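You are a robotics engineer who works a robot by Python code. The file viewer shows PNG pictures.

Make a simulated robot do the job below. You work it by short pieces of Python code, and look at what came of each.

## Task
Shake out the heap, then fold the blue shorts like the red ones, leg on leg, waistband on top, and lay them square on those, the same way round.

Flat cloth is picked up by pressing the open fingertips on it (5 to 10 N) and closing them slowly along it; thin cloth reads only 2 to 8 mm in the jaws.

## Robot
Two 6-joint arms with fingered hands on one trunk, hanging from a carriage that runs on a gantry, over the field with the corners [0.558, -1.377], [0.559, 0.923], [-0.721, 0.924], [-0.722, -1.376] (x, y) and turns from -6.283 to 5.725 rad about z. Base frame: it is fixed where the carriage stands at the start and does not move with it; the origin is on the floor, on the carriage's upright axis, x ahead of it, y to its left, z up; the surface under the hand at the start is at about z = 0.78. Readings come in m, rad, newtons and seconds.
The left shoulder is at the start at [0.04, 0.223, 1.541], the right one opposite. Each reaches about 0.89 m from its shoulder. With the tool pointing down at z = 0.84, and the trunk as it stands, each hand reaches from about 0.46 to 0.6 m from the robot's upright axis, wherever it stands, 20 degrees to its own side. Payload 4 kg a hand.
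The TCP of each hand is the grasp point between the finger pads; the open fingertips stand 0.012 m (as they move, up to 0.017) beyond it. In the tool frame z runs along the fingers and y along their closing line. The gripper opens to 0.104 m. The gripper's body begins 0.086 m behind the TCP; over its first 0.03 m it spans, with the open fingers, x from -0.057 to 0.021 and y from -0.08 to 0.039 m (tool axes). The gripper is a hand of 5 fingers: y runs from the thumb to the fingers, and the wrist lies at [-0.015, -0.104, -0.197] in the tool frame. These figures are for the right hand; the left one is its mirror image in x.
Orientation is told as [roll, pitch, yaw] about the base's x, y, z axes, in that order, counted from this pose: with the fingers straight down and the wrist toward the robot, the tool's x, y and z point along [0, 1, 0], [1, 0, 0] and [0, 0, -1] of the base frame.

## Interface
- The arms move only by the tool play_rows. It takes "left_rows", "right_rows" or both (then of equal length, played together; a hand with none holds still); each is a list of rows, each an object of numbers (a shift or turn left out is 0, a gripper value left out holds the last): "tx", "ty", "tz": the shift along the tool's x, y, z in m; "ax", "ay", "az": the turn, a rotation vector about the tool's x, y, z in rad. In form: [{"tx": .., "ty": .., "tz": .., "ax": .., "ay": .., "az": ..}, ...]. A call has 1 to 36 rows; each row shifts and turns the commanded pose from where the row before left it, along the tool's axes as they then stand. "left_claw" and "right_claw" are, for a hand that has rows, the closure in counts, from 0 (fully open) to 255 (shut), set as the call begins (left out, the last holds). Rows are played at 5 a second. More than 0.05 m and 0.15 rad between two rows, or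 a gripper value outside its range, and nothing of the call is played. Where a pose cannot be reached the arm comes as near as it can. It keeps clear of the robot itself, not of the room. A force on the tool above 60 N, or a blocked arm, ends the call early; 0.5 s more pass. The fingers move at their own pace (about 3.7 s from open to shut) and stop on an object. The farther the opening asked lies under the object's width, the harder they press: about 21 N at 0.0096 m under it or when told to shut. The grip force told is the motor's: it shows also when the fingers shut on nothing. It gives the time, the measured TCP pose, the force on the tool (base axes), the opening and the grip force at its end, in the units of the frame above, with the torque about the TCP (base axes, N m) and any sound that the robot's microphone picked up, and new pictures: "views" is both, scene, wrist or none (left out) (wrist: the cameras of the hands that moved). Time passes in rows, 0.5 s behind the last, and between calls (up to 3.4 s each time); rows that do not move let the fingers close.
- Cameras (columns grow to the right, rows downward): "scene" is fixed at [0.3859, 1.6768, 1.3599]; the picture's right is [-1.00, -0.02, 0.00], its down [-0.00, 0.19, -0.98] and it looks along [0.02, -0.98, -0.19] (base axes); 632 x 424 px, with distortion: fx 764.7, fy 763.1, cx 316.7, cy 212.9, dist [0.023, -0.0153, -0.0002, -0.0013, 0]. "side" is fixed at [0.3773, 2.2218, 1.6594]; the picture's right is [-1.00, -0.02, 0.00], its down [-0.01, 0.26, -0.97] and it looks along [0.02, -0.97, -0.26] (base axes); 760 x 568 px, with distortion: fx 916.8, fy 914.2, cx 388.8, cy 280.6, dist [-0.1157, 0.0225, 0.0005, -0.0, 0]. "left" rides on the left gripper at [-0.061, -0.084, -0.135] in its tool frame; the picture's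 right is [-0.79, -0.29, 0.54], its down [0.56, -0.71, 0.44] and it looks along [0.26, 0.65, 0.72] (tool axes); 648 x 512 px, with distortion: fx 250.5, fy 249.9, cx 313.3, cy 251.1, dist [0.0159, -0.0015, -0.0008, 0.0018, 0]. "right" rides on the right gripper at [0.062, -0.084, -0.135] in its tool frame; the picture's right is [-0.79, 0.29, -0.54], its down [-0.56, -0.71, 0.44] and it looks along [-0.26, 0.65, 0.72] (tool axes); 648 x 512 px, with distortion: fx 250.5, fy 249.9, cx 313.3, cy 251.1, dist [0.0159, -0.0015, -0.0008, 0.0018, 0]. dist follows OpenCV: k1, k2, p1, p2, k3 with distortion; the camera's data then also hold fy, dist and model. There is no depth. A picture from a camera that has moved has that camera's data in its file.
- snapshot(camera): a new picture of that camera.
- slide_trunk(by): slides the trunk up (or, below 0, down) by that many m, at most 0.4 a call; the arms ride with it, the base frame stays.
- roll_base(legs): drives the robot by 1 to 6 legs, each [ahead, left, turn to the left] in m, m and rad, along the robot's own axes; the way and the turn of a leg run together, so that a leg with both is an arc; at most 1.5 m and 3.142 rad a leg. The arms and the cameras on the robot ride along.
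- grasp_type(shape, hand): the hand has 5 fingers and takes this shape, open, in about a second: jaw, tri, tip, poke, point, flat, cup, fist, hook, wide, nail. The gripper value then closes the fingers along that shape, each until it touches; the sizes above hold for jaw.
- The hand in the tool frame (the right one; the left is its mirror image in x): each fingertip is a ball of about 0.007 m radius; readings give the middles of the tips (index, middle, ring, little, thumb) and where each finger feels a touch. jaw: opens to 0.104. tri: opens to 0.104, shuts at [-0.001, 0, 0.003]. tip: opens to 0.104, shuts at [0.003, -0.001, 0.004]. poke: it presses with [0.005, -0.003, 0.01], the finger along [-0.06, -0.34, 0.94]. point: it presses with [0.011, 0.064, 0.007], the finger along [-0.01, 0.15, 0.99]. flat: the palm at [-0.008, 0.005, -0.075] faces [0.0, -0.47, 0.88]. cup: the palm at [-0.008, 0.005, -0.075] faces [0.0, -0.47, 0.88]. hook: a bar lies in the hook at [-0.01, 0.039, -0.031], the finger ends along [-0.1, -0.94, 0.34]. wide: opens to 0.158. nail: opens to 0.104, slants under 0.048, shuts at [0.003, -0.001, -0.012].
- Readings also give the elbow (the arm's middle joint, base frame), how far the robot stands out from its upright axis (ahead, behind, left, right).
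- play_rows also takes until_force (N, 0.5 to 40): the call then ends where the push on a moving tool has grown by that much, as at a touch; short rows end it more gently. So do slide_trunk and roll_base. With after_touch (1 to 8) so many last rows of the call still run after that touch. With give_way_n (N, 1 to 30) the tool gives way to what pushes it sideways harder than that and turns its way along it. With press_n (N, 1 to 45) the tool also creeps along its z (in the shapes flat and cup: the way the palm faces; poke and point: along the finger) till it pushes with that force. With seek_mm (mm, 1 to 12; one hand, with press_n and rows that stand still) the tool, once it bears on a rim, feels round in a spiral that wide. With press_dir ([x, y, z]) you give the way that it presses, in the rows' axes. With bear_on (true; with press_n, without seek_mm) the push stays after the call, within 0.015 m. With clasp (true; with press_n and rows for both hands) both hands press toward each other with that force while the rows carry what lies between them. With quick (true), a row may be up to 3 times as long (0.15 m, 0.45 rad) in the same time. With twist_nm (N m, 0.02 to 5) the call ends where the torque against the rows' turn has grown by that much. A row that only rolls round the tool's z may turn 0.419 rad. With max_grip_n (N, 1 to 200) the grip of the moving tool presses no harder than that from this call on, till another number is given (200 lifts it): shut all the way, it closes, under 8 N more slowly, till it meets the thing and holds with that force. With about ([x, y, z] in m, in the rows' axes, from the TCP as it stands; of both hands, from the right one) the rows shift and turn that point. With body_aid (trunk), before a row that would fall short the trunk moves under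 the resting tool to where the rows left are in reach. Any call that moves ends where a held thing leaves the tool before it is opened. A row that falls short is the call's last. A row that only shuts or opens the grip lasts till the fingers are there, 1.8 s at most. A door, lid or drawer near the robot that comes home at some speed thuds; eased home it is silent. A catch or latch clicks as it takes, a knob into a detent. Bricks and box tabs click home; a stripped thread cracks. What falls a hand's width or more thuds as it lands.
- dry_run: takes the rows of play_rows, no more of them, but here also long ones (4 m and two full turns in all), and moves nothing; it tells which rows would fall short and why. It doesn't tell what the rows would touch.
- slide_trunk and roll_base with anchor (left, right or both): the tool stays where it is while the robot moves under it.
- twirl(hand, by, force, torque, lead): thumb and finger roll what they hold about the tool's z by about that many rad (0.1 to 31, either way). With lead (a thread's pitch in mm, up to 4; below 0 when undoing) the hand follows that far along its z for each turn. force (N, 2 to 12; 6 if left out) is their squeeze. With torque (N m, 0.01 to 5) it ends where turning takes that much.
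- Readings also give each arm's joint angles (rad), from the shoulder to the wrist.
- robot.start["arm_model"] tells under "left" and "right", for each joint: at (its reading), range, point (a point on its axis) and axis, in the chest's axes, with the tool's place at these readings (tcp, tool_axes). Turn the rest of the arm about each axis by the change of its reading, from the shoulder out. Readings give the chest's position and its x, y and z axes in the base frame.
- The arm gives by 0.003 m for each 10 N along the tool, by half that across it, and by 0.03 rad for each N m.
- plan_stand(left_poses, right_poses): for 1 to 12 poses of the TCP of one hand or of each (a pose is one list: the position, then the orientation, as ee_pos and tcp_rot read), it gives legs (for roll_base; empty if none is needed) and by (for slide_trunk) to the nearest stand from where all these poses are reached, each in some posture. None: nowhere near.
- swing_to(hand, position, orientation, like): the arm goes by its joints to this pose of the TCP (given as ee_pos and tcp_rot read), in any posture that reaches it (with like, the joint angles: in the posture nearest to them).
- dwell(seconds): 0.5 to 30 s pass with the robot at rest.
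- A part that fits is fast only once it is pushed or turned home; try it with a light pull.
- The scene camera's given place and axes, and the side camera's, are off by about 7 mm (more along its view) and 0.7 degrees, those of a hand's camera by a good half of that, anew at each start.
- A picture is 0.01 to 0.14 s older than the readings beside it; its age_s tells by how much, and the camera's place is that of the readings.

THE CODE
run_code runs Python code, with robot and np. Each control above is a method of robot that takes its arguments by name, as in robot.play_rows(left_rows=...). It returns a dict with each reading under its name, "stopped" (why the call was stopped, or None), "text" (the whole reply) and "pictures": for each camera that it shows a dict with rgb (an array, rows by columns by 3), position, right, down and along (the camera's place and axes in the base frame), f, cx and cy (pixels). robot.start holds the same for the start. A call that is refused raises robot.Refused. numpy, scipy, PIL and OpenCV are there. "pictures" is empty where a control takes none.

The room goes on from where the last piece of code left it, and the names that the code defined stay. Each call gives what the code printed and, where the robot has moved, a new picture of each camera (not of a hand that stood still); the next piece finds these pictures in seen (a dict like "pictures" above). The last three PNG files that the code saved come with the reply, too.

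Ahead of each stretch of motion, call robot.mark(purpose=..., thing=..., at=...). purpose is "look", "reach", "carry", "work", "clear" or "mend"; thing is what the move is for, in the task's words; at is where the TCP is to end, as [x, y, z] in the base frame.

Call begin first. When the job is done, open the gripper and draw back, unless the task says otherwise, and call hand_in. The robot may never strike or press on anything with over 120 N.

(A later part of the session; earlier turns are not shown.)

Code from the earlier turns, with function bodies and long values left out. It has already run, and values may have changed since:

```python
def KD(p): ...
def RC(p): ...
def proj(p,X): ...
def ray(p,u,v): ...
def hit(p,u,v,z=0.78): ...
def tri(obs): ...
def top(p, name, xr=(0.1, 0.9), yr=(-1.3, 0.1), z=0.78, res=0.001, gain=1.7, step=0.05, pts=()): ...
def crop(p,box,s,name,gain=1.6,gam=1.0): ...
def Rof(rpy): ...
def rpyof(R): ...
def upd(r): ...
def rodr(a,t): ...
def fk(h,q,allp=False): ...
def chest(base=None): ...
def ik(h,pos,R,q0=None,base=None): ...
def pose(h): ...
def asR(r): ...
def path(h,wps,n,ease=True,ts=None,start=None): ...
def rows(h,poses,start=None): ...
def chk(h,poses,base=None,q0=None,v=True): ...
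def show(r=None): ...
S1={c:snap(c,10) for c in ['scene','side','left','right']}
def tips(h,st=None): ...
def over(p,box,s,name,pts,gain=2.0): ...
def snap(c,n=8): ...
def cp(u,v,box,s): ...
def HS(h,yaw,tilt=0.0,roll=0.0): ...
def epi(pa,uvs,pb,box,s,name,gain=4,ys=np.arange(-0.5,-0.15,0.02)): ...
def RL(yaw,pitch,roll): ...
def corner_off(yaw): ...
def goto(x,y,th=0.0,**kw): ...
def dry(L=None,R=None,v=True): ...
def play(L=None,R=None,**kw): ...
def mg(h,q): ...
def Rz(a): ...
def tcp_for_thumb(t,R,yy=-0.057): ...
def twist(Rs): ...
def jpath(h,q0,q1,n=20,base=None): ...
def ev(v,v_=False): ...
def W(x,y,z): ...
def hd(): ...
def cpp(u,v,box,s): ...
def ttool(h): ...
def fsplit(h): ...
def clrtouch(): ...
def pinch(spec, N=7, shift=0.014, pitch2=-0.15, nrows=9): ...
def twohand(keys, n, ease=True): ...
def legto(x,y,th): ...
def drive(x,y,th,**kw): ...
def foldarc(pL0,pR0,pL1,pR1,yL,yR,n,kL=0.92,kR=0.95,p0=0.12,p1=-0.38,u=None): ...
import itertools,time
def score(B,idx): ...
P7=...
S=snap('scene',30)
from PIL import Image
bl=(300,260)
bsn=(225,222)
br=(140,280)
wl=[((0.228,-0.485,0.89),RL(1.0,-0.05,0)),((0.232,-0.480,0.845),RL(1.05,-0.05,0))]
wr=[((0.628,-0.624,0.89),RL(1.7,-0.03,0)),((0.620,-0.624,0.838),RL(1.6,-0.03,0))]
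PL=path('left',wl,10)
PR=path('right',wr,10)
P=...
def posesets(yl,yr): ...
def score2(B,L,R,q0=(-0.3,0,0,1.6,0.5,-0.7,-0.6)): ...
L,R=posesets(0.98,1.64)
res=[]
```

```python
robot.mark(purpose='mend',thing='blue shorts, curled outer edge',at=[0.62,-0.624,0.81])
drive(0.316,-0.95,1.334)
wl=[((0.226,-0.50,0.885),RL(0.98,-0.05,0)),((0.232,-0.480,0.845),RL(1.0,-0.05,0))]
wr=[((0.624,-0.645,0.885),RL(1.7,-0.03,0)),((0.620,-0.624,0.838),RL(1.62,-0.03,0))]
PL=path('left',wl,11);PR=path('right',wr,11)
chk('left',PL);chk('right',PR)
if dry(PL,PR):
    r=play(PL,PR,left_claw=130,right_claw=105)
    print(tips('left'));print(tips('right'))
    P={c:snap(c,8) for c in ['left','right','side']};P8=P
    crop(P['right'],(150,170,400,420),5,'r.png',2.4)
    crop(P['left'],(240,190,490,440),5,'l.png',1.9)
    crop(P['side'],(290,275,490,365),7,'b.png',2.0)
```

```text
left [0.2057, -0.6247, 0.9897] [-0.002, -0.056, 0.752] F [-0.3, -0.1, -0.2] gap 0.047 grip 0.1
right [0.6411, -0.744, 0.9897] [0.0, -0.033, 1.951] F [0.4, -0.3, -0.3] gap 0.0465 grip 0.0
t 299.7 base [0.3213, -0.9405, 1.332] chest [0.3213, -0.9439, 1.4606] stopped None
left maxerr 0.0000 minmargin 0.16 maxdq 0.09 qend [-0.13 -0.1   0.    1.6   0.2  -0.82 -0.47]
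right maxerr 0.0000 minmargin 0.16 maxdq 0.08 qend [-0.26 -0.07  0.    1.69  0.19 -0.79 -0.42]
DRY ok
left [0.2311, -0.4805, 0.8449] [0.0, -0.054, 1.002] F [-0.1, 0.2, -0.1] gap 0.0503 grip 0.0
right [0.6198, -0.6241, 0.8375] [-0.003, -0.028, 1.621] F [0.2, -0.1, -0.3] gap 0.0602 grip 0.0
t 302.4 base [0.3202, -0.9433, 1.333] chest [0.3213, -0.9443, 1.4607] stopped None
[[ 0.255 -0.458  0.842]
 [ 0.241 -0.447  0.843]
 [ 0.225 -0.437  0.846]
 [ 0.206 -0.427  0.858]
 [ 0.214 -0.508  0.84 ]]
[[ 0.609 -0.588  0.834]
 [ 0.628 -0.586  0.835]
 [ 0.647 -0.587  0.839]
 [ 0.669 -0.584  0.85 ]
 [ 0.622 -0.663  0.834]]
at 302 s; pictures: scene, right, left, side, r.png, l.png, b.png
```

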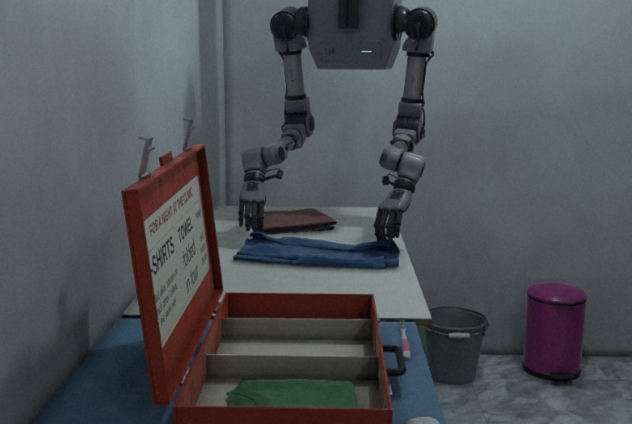

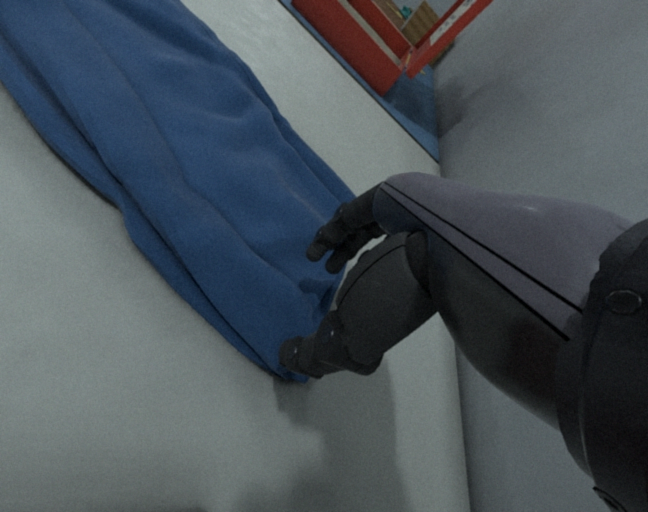

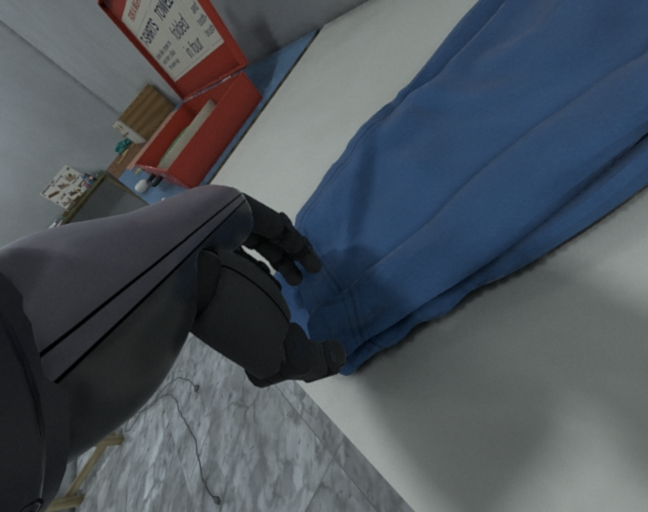

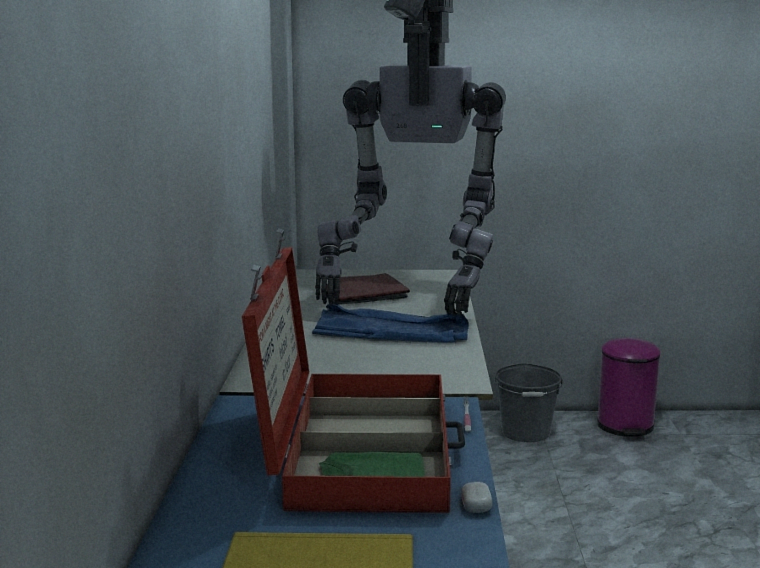

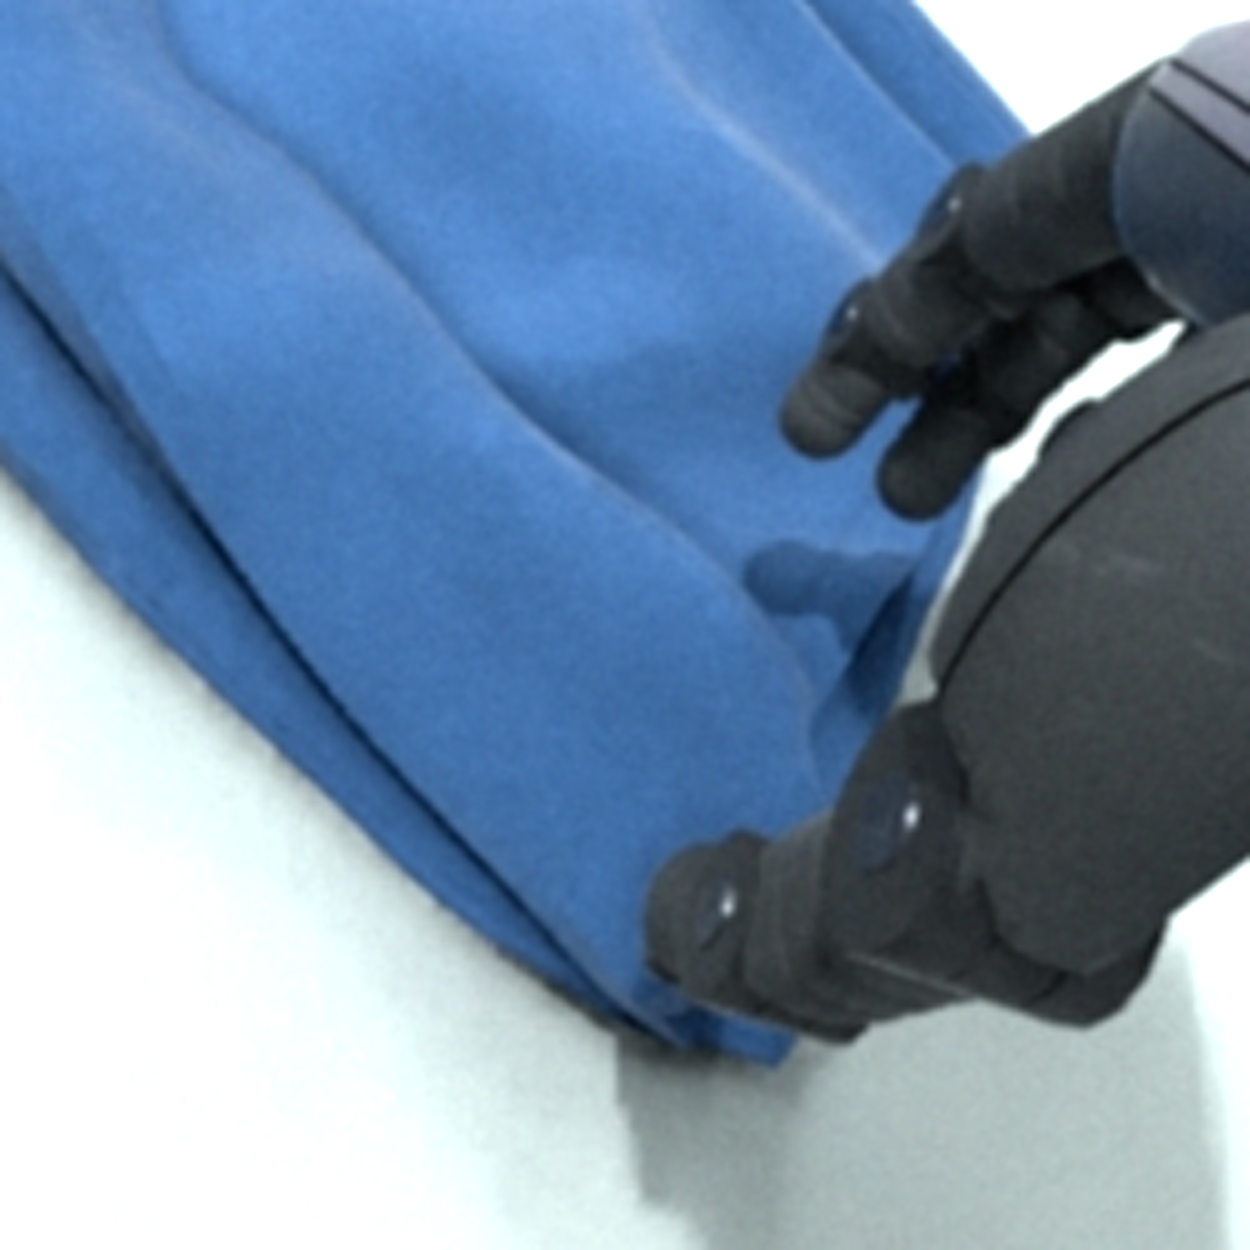

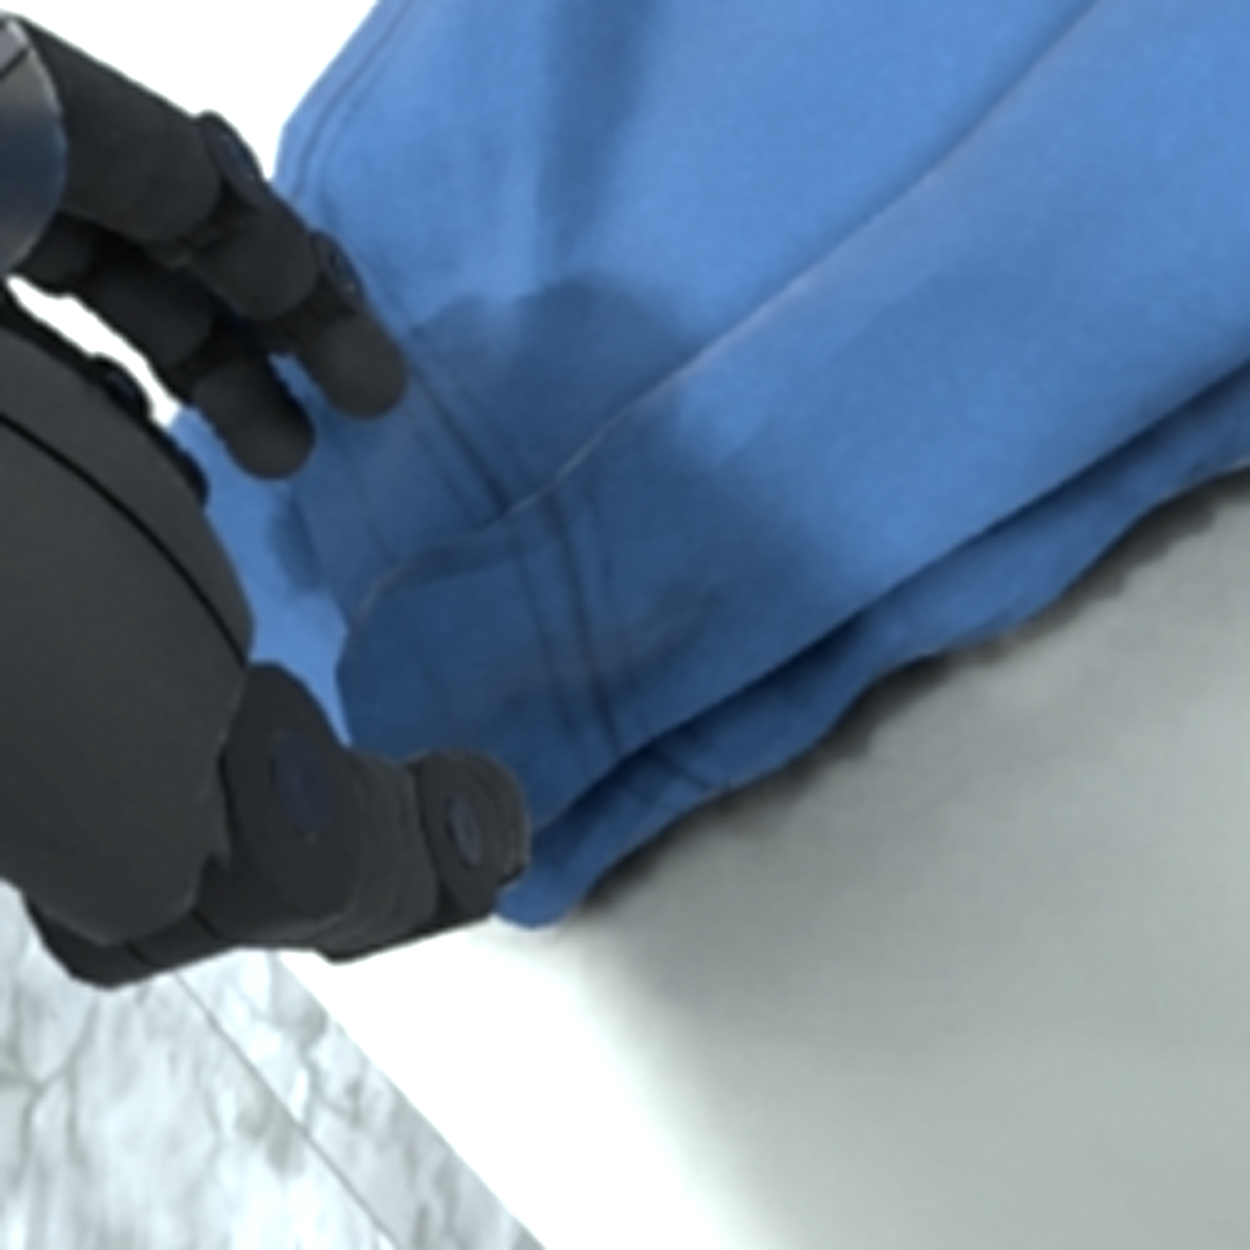

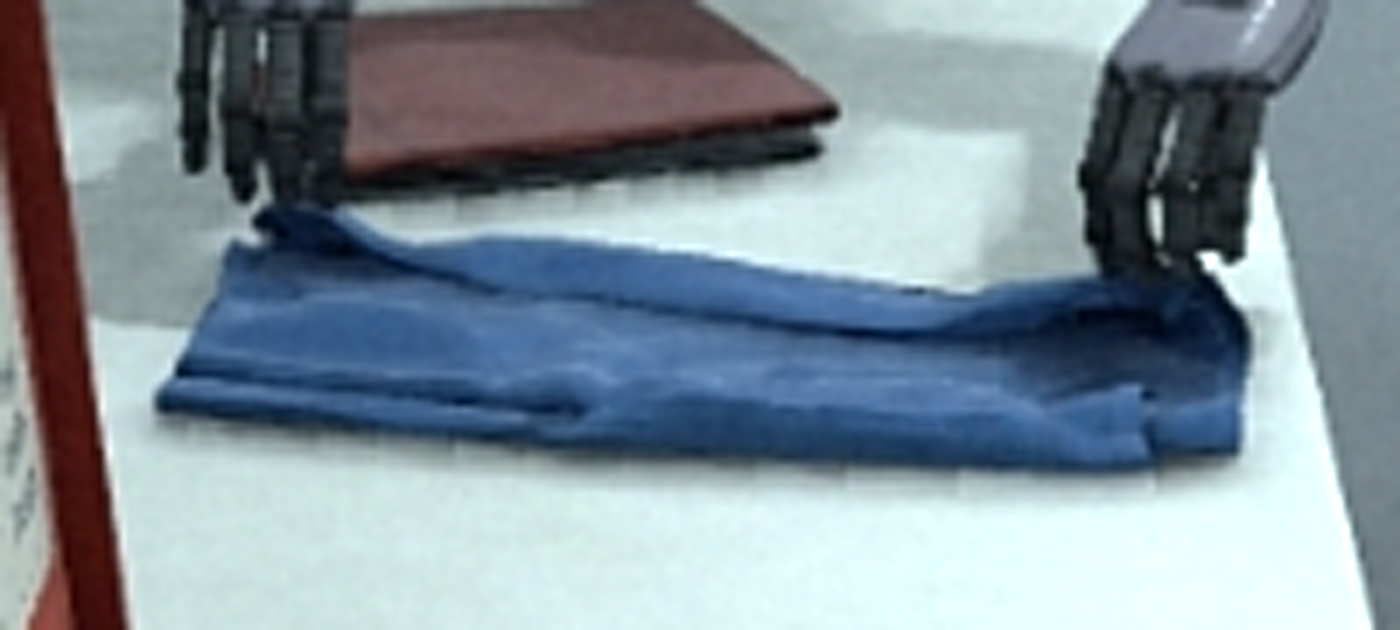

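```python
e8=[(180,70),(310,180),(480,385),(560,455),(700,555),(780,635),(810,720)]
e7=[(490,40),(560,170),(615,290),(645,400),(635,465)]
for z in (0.80,0.81,0.82):
    print(z,'P8',[np.round(hit(P8['right'],*cpp(u,v,(150,170),5),z)[:2],3).tolist() for u,v in e8])
    print(z,'P7',[np.round(hit(P7['right'],*cpp(u,v,(140,280),8),z)[:2],3).tolist() for u,v in e7])
print('band/flap',tri([(P8['left'],*cpp(548,490,(240,190),5)),(P7['left'],*cpp(728,432,(300,260),8))]))
print('corner',tri([(P8['left'],*cpp(372,590,(240,190),5)),(P7['left'],*cpp(585,575,(300,260),8))]))
print('band base',tri([(P8['left'],*cpp(622,750,(240,190),5)),(P7['left'],*cpp(842,690,(300,260),8))]))
print('lower band',tri([(P8['left'],*cpp(715,790,(240,190),5)),(P7['left'],*cpp(935,705,(300,260),8))]))
print('hem lower corner',tri([(P8['right'],*cpp(778,1062,(150,170),5)),(P7['right'],*cpp(497,825,(140,280),8))]))
for z in (0.79,0.80,0.81):
    print(z,'upper band P8',[np.round(hit(P8['left'],*cpp(u,v,(240,190),5),z)[:2],3).tolist() for u,v in [(420,375),(505,505)]],'P7',[np.round(hit(P7['left'],*cpp(u,v,(300,260),8),z)[:2],3).tolist() for u,v in [(440,320),(560,405),(655,485)]])
    print(z,'upper hem P8',[np.round(hit(P8['right'],*cpp(u,v,(150,170),5),z)[:2],3).tolist() for u,v in [(905,585),(820,720)]],'P7',[np.round(hit(P7['right'],*cpp(u,v,(140,280),8),z)[:2],3).tolist() for u,v in [(880,365),(660,525)]])
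```

```text
0.8 P8 [[0.499, -0.577], [0.525, -0.579], [0.565, -0.592], [0.582, -0.594], [0.611, -0.594], [0.631, -0.598], [0.641, -0.609]]
0.8 P7 [[0.568, -0.592], [0.591, -0.596], [0.612, -0.601], [0.628, -0.608], [0.635, -0.615]]
0.81 P8 [[0.503, -0.585], [0.527, -0.587], [0.565, -0.599], [0.581, -0.601], [0.609, -0.601], [0.627, -0.605], [0.637, -0.615]]
0.81 P7 [[0.57, -0.596], [0.593, -0.6], [0.612, -0.605], [0.628, -0.612], [0.635, -0.619]]
0.82 P8 [[0.507, -0.593], [0.529, -0.595], [0.565, -0.607], [0.58, -0.609], [0.606, -0.609], [0.623, -0.612], [0.632, -0.621]]
0.82 P7 [[0.572, -0.6], [0.594, -0.604], [0.613, -0.609], [0.628, -0.615], [0.634, -0.622]]
band/flap (array([ 0.253, -0.484,  0.825]), [array([ 0.2, -1.7]), array([0.2, 1.1])])
corner (array([ 0.227, -0.471,  0.831]), [array([ 0. , -0.6]), array([0.1, 0.4])])
band base (array([ 0.227, -0.498,  0.795]), [array([-0.1, -0.5]), array([0.2, 0.3])])
lower band (array([ 0.229, -0.509,  0.788]), [array([-0.4, -1.1]), array([0.4, 0.6])])
hem lower corner (array([ 0.661, -0.655,  0.79 ]), [array([-0.1,  0.8]), array([ 0.3, -0.5])])
0.79 upper band P8 [[0.266, -0.419], [0.251, -0.454]] P7 [[0.271, -0.41], [0.26, -0.438], [0.251, -0.459]]
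0.79 upper hem P8 [[0.655, -0.564], [0.648, -0.601]] P7 [[0.649, -0.571], [0.645, -0.614]]
0.8 upper band P8 [[0.264, -0.428], [0.25, -0.461]] P7 [[0.268, -0.416], [0.258, -0.443], [0.249, -0.463]]
0.8 upper hem P8 [[0.65, -0.573], [0.643, -0.607]] P7 [[0.648, -0.576], [0.644, -0.618]]
0.81 upper band P8 [[0.262, -0.438], [0.249, -0.468]] P7 [[0.266, -0.421], [0.256, -0.448], [0.247, -0.468]]
0.81 upper hem P8 [[0.645, -0.581], [0.638, -0.614]] P7 [[0.648, -0.58], [0.644, -0.621]]
at 302 s; pictures: none, as the robot has not moved
```

```python
PL=path('left',[((0.234,-0.481,0.818),RL(1.0,-0.05,0))],4);PR=path('right',[((0.623,-0.624,0.812),RL(1.62,-0.03,0))],4)
r=play(PL,PR)
d=np.array([np.cos(1.0),np.sin(1.0),0])
a=path('left',[(np.array([0.234,-0.481,0.818])-d*0.009,RL(1.0,-0.1,0))],9,ease=False);PL=a+[a[-1]]*4
a=path('right',[((0.624,-0.645,0.813),RL(1.62,-0.08,0))],11,ease=False);PR=a+[a[-1]]*2
r=play(PL,PR,left_claw=255,right_claw=255)
P={c:snap(c,8) for c in ['left','right','side']}
crop(P['right'],(150,170,400,420),5,'r.png',2.4)
crop(P['left'],(240,190,490,440),5,'l.png',1.9)
crop(P['side'],(290,275,490,365),7,'b.png',2.0)
```

```text
left [0.2347, -0.4807, 0.8186] [0.0, -0.045, 1.0] F [-0.1, 0.1, -0.1] gap 0.0503 grip 0.2
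right [0.6232, -0.6238, 0.8127] [0.005, -0.03, 1.621] F [0.3, -0.3, -0.2] gap 0.0602 grip 0.0
t 303.6 base [0.3202, -0.9432, 1.333] chest [0.3213, -0.9443, 1.4607] stopped None
left [0.2294, -0.4894, 0.8177] [-0.003, -0.101, 1.002] F [-0.4, 0.2, -0.2] gap 0.0 grip 21.1
right [0.6238, -0.645, 0.8129] [-0.003, -0.079, 1.621] F [-0.2, 0.1, -0.3] gap 0.0 grip 21.2
t 306.6 base [0.3203, -0.9432, 1.333] chest [0.3213, -0.9443, 1.4606] stopped None
at 307 s; pictures: scene, right, left, side, r.png, l.png, b.png
```

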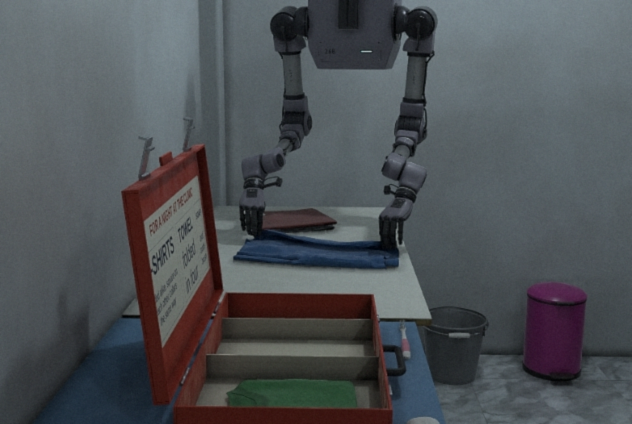

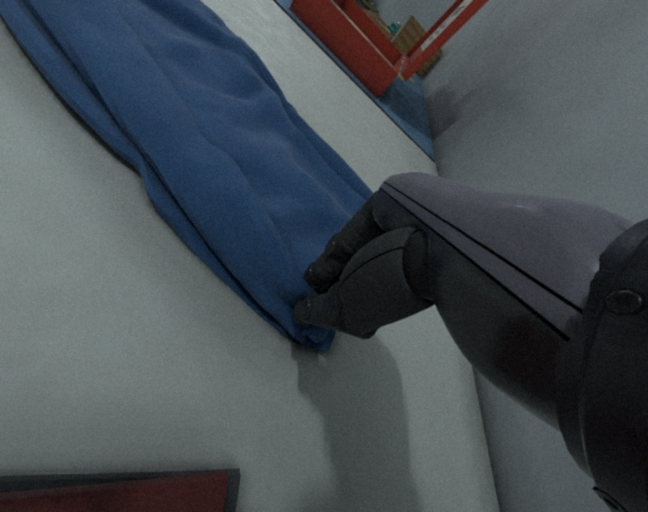

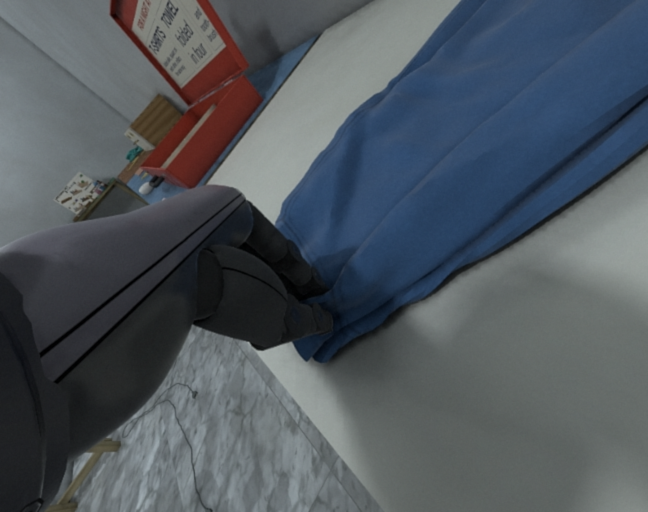

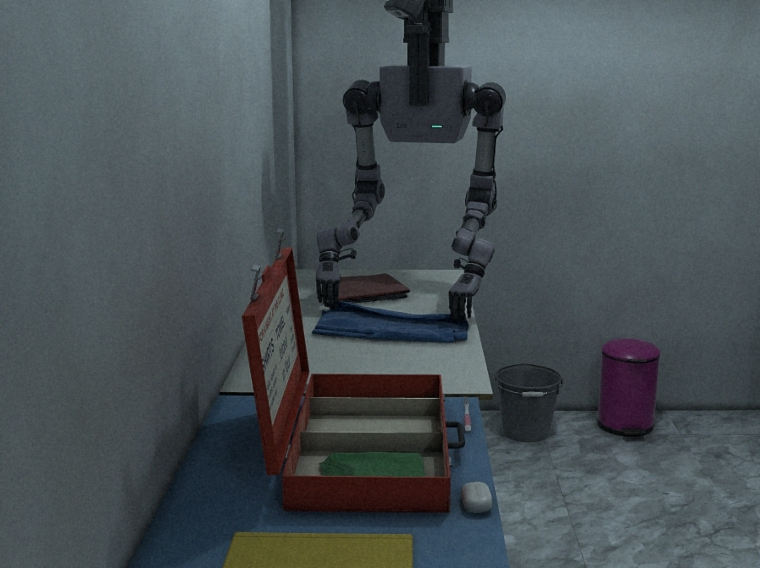

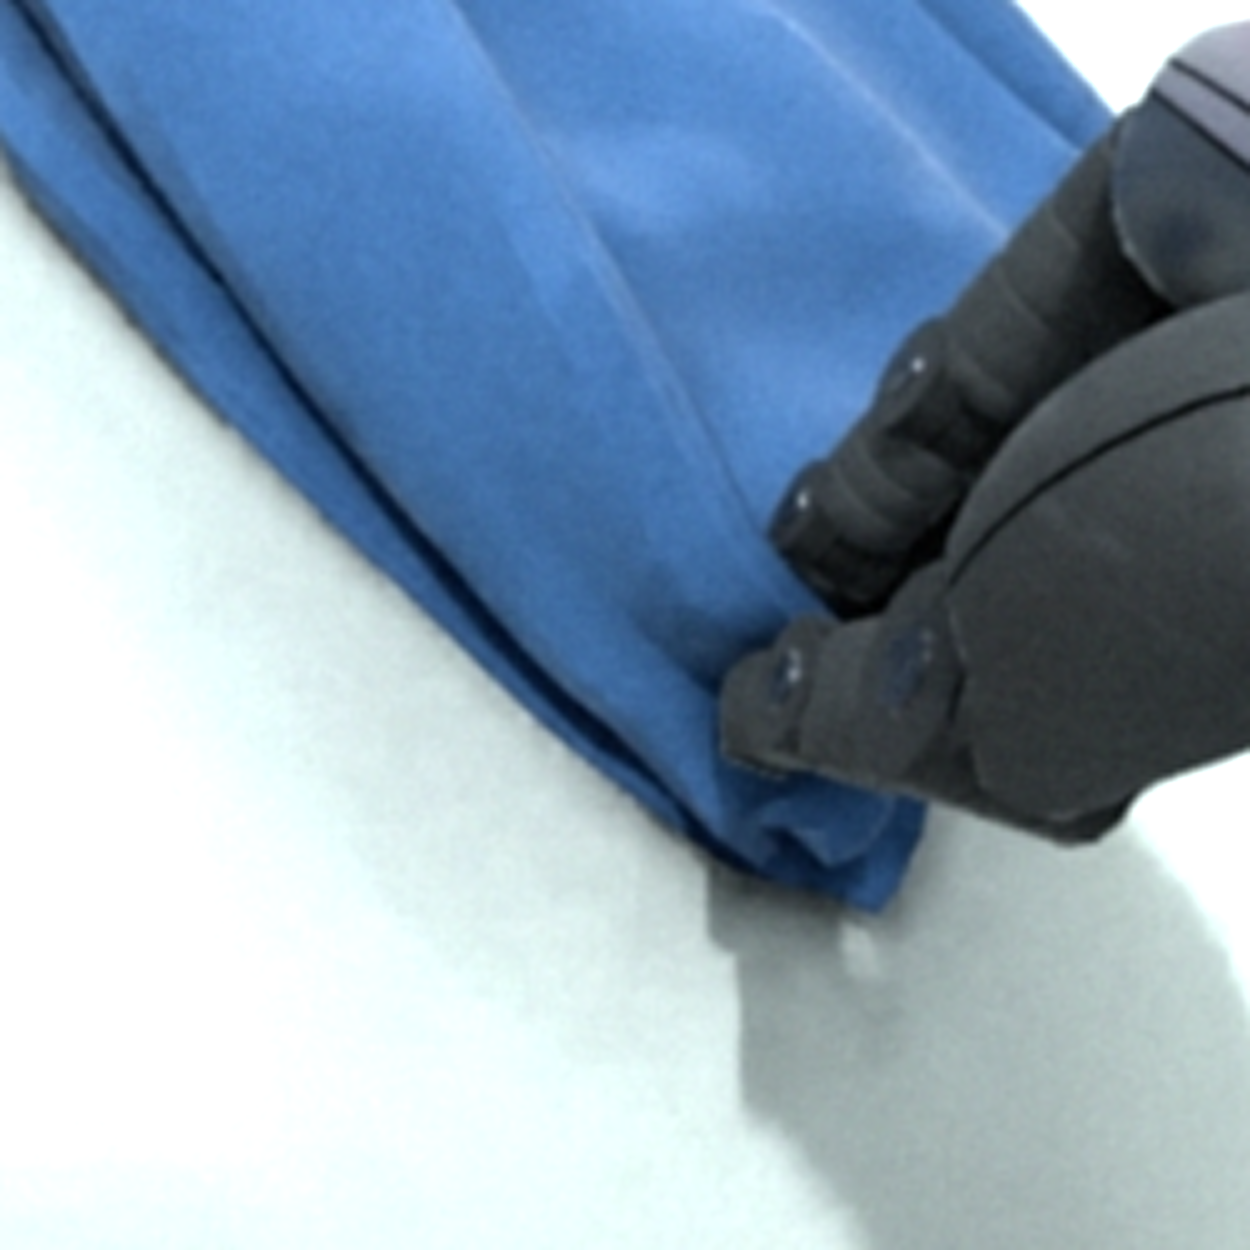

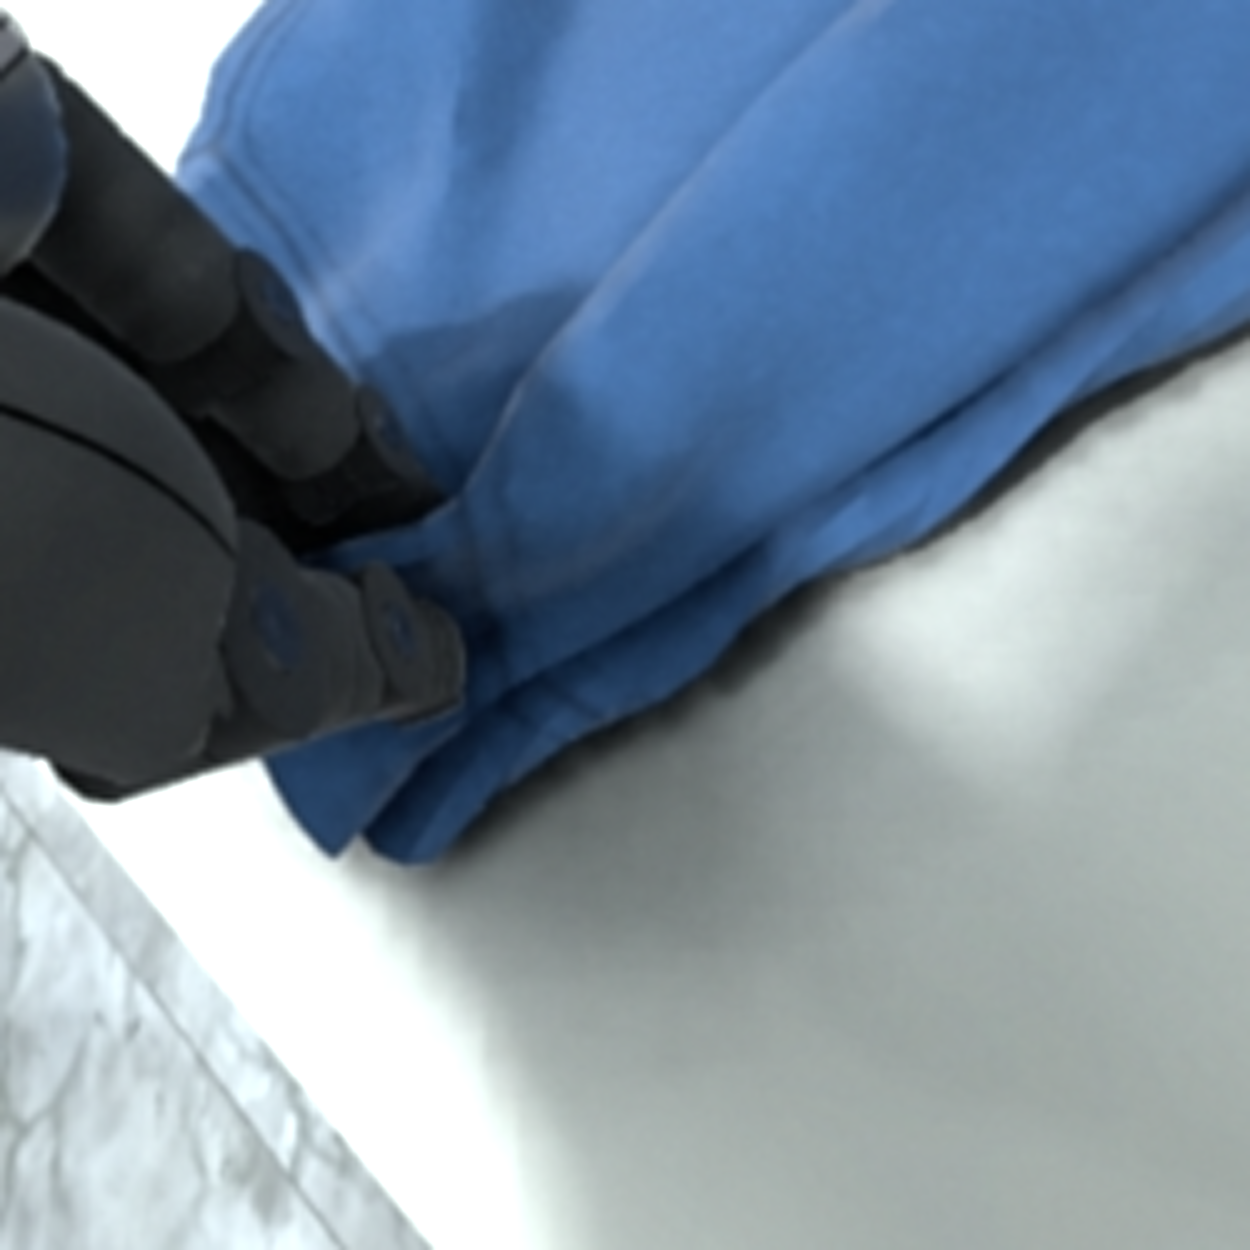

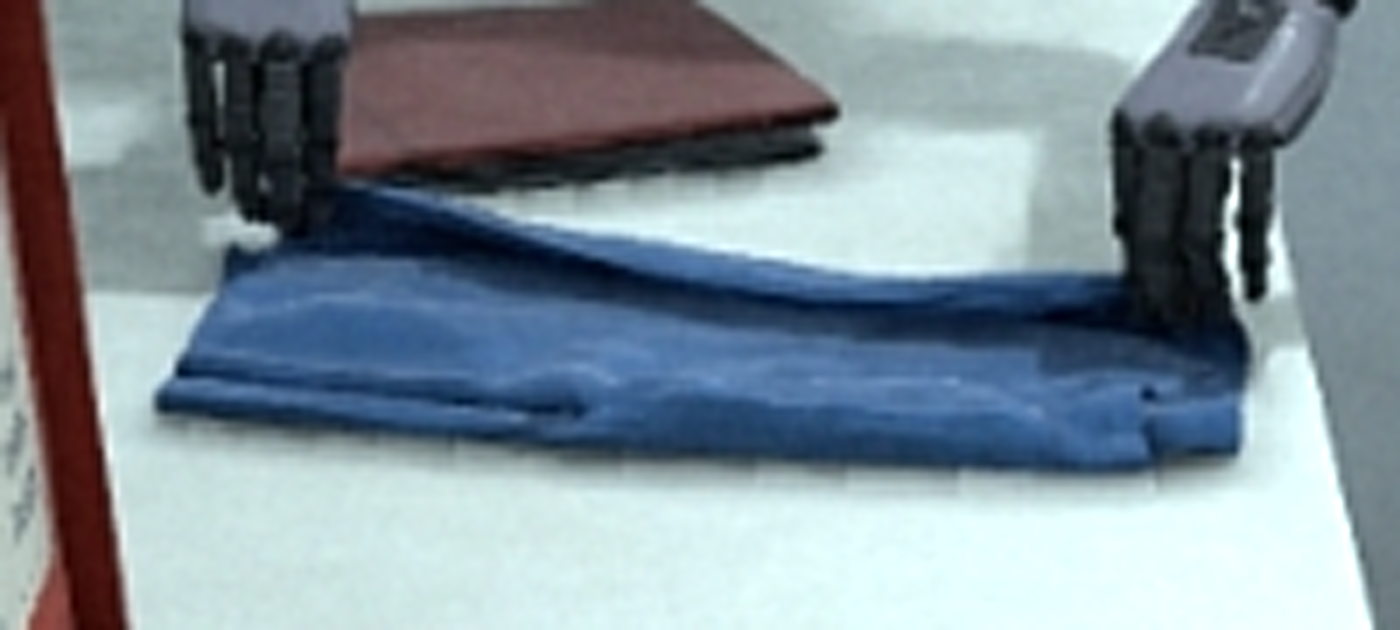

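```python
keys=[((0.226,-0.507,0.828),RL(0.93,-0.3,0),(0.623,-0.665,0.827),RL(1.7,-0.28,0)),
      ((0.220,-0.530,0.822),RL(0.88,-0.48,0),(0.621,-0.688,0.824),RL(1.76,-0.46,0))]
PL,PR=twohand(keys,9)
chk('left',PL);chk('right',PR)
if dry(PL,PR):
    robot.mark(purpose='mend',thing='blue shorts, curled outer edge',at=[0.621,-0.688,0.824])
    r=play(PL,PR)
    P={c:snap(c,8) for c in ['left','right','side']}
    crop(P['side'],(290,275,490,365),7,'b.png',2.0)
    crop(P['left'],(230,0,648,420),3,'l.png',1.8)
    crop(P['right'],(0,0,420,420),3,'r.png',2.2)
```

```text
left maxerr 0.0000 minmargin 0.33 maxdq 0.16 qend [-0.34  0.12  0.    1.6   1.31 -0.44 -1.36]
right maxerr 0.0000 minmargin 0.38 maxdq 0.19 qend [-0.5   0.23  0.    1.69  1.48 -0.37 -1.43]
DRY ok
left [0.2206, -0.5299, 0.8218] [-0.002, -0.478, 0.881] F [0.5, 0.1, -0.5] gap 0.0 grip 21.1
right [0.6212, -0.6881, 0.8237] [-0.002, -0.464, 1.754] F [-0.5, 0.6, -0.5] gap 0.0 grip 21.5
t 309.1 base [0.3203, -0.9432, 1.333] chest [0.3215, -0.9443, 1.4607] stopped None
at 309 s; pictures: scene, right, left, side, b.png, l.png, r.png
```

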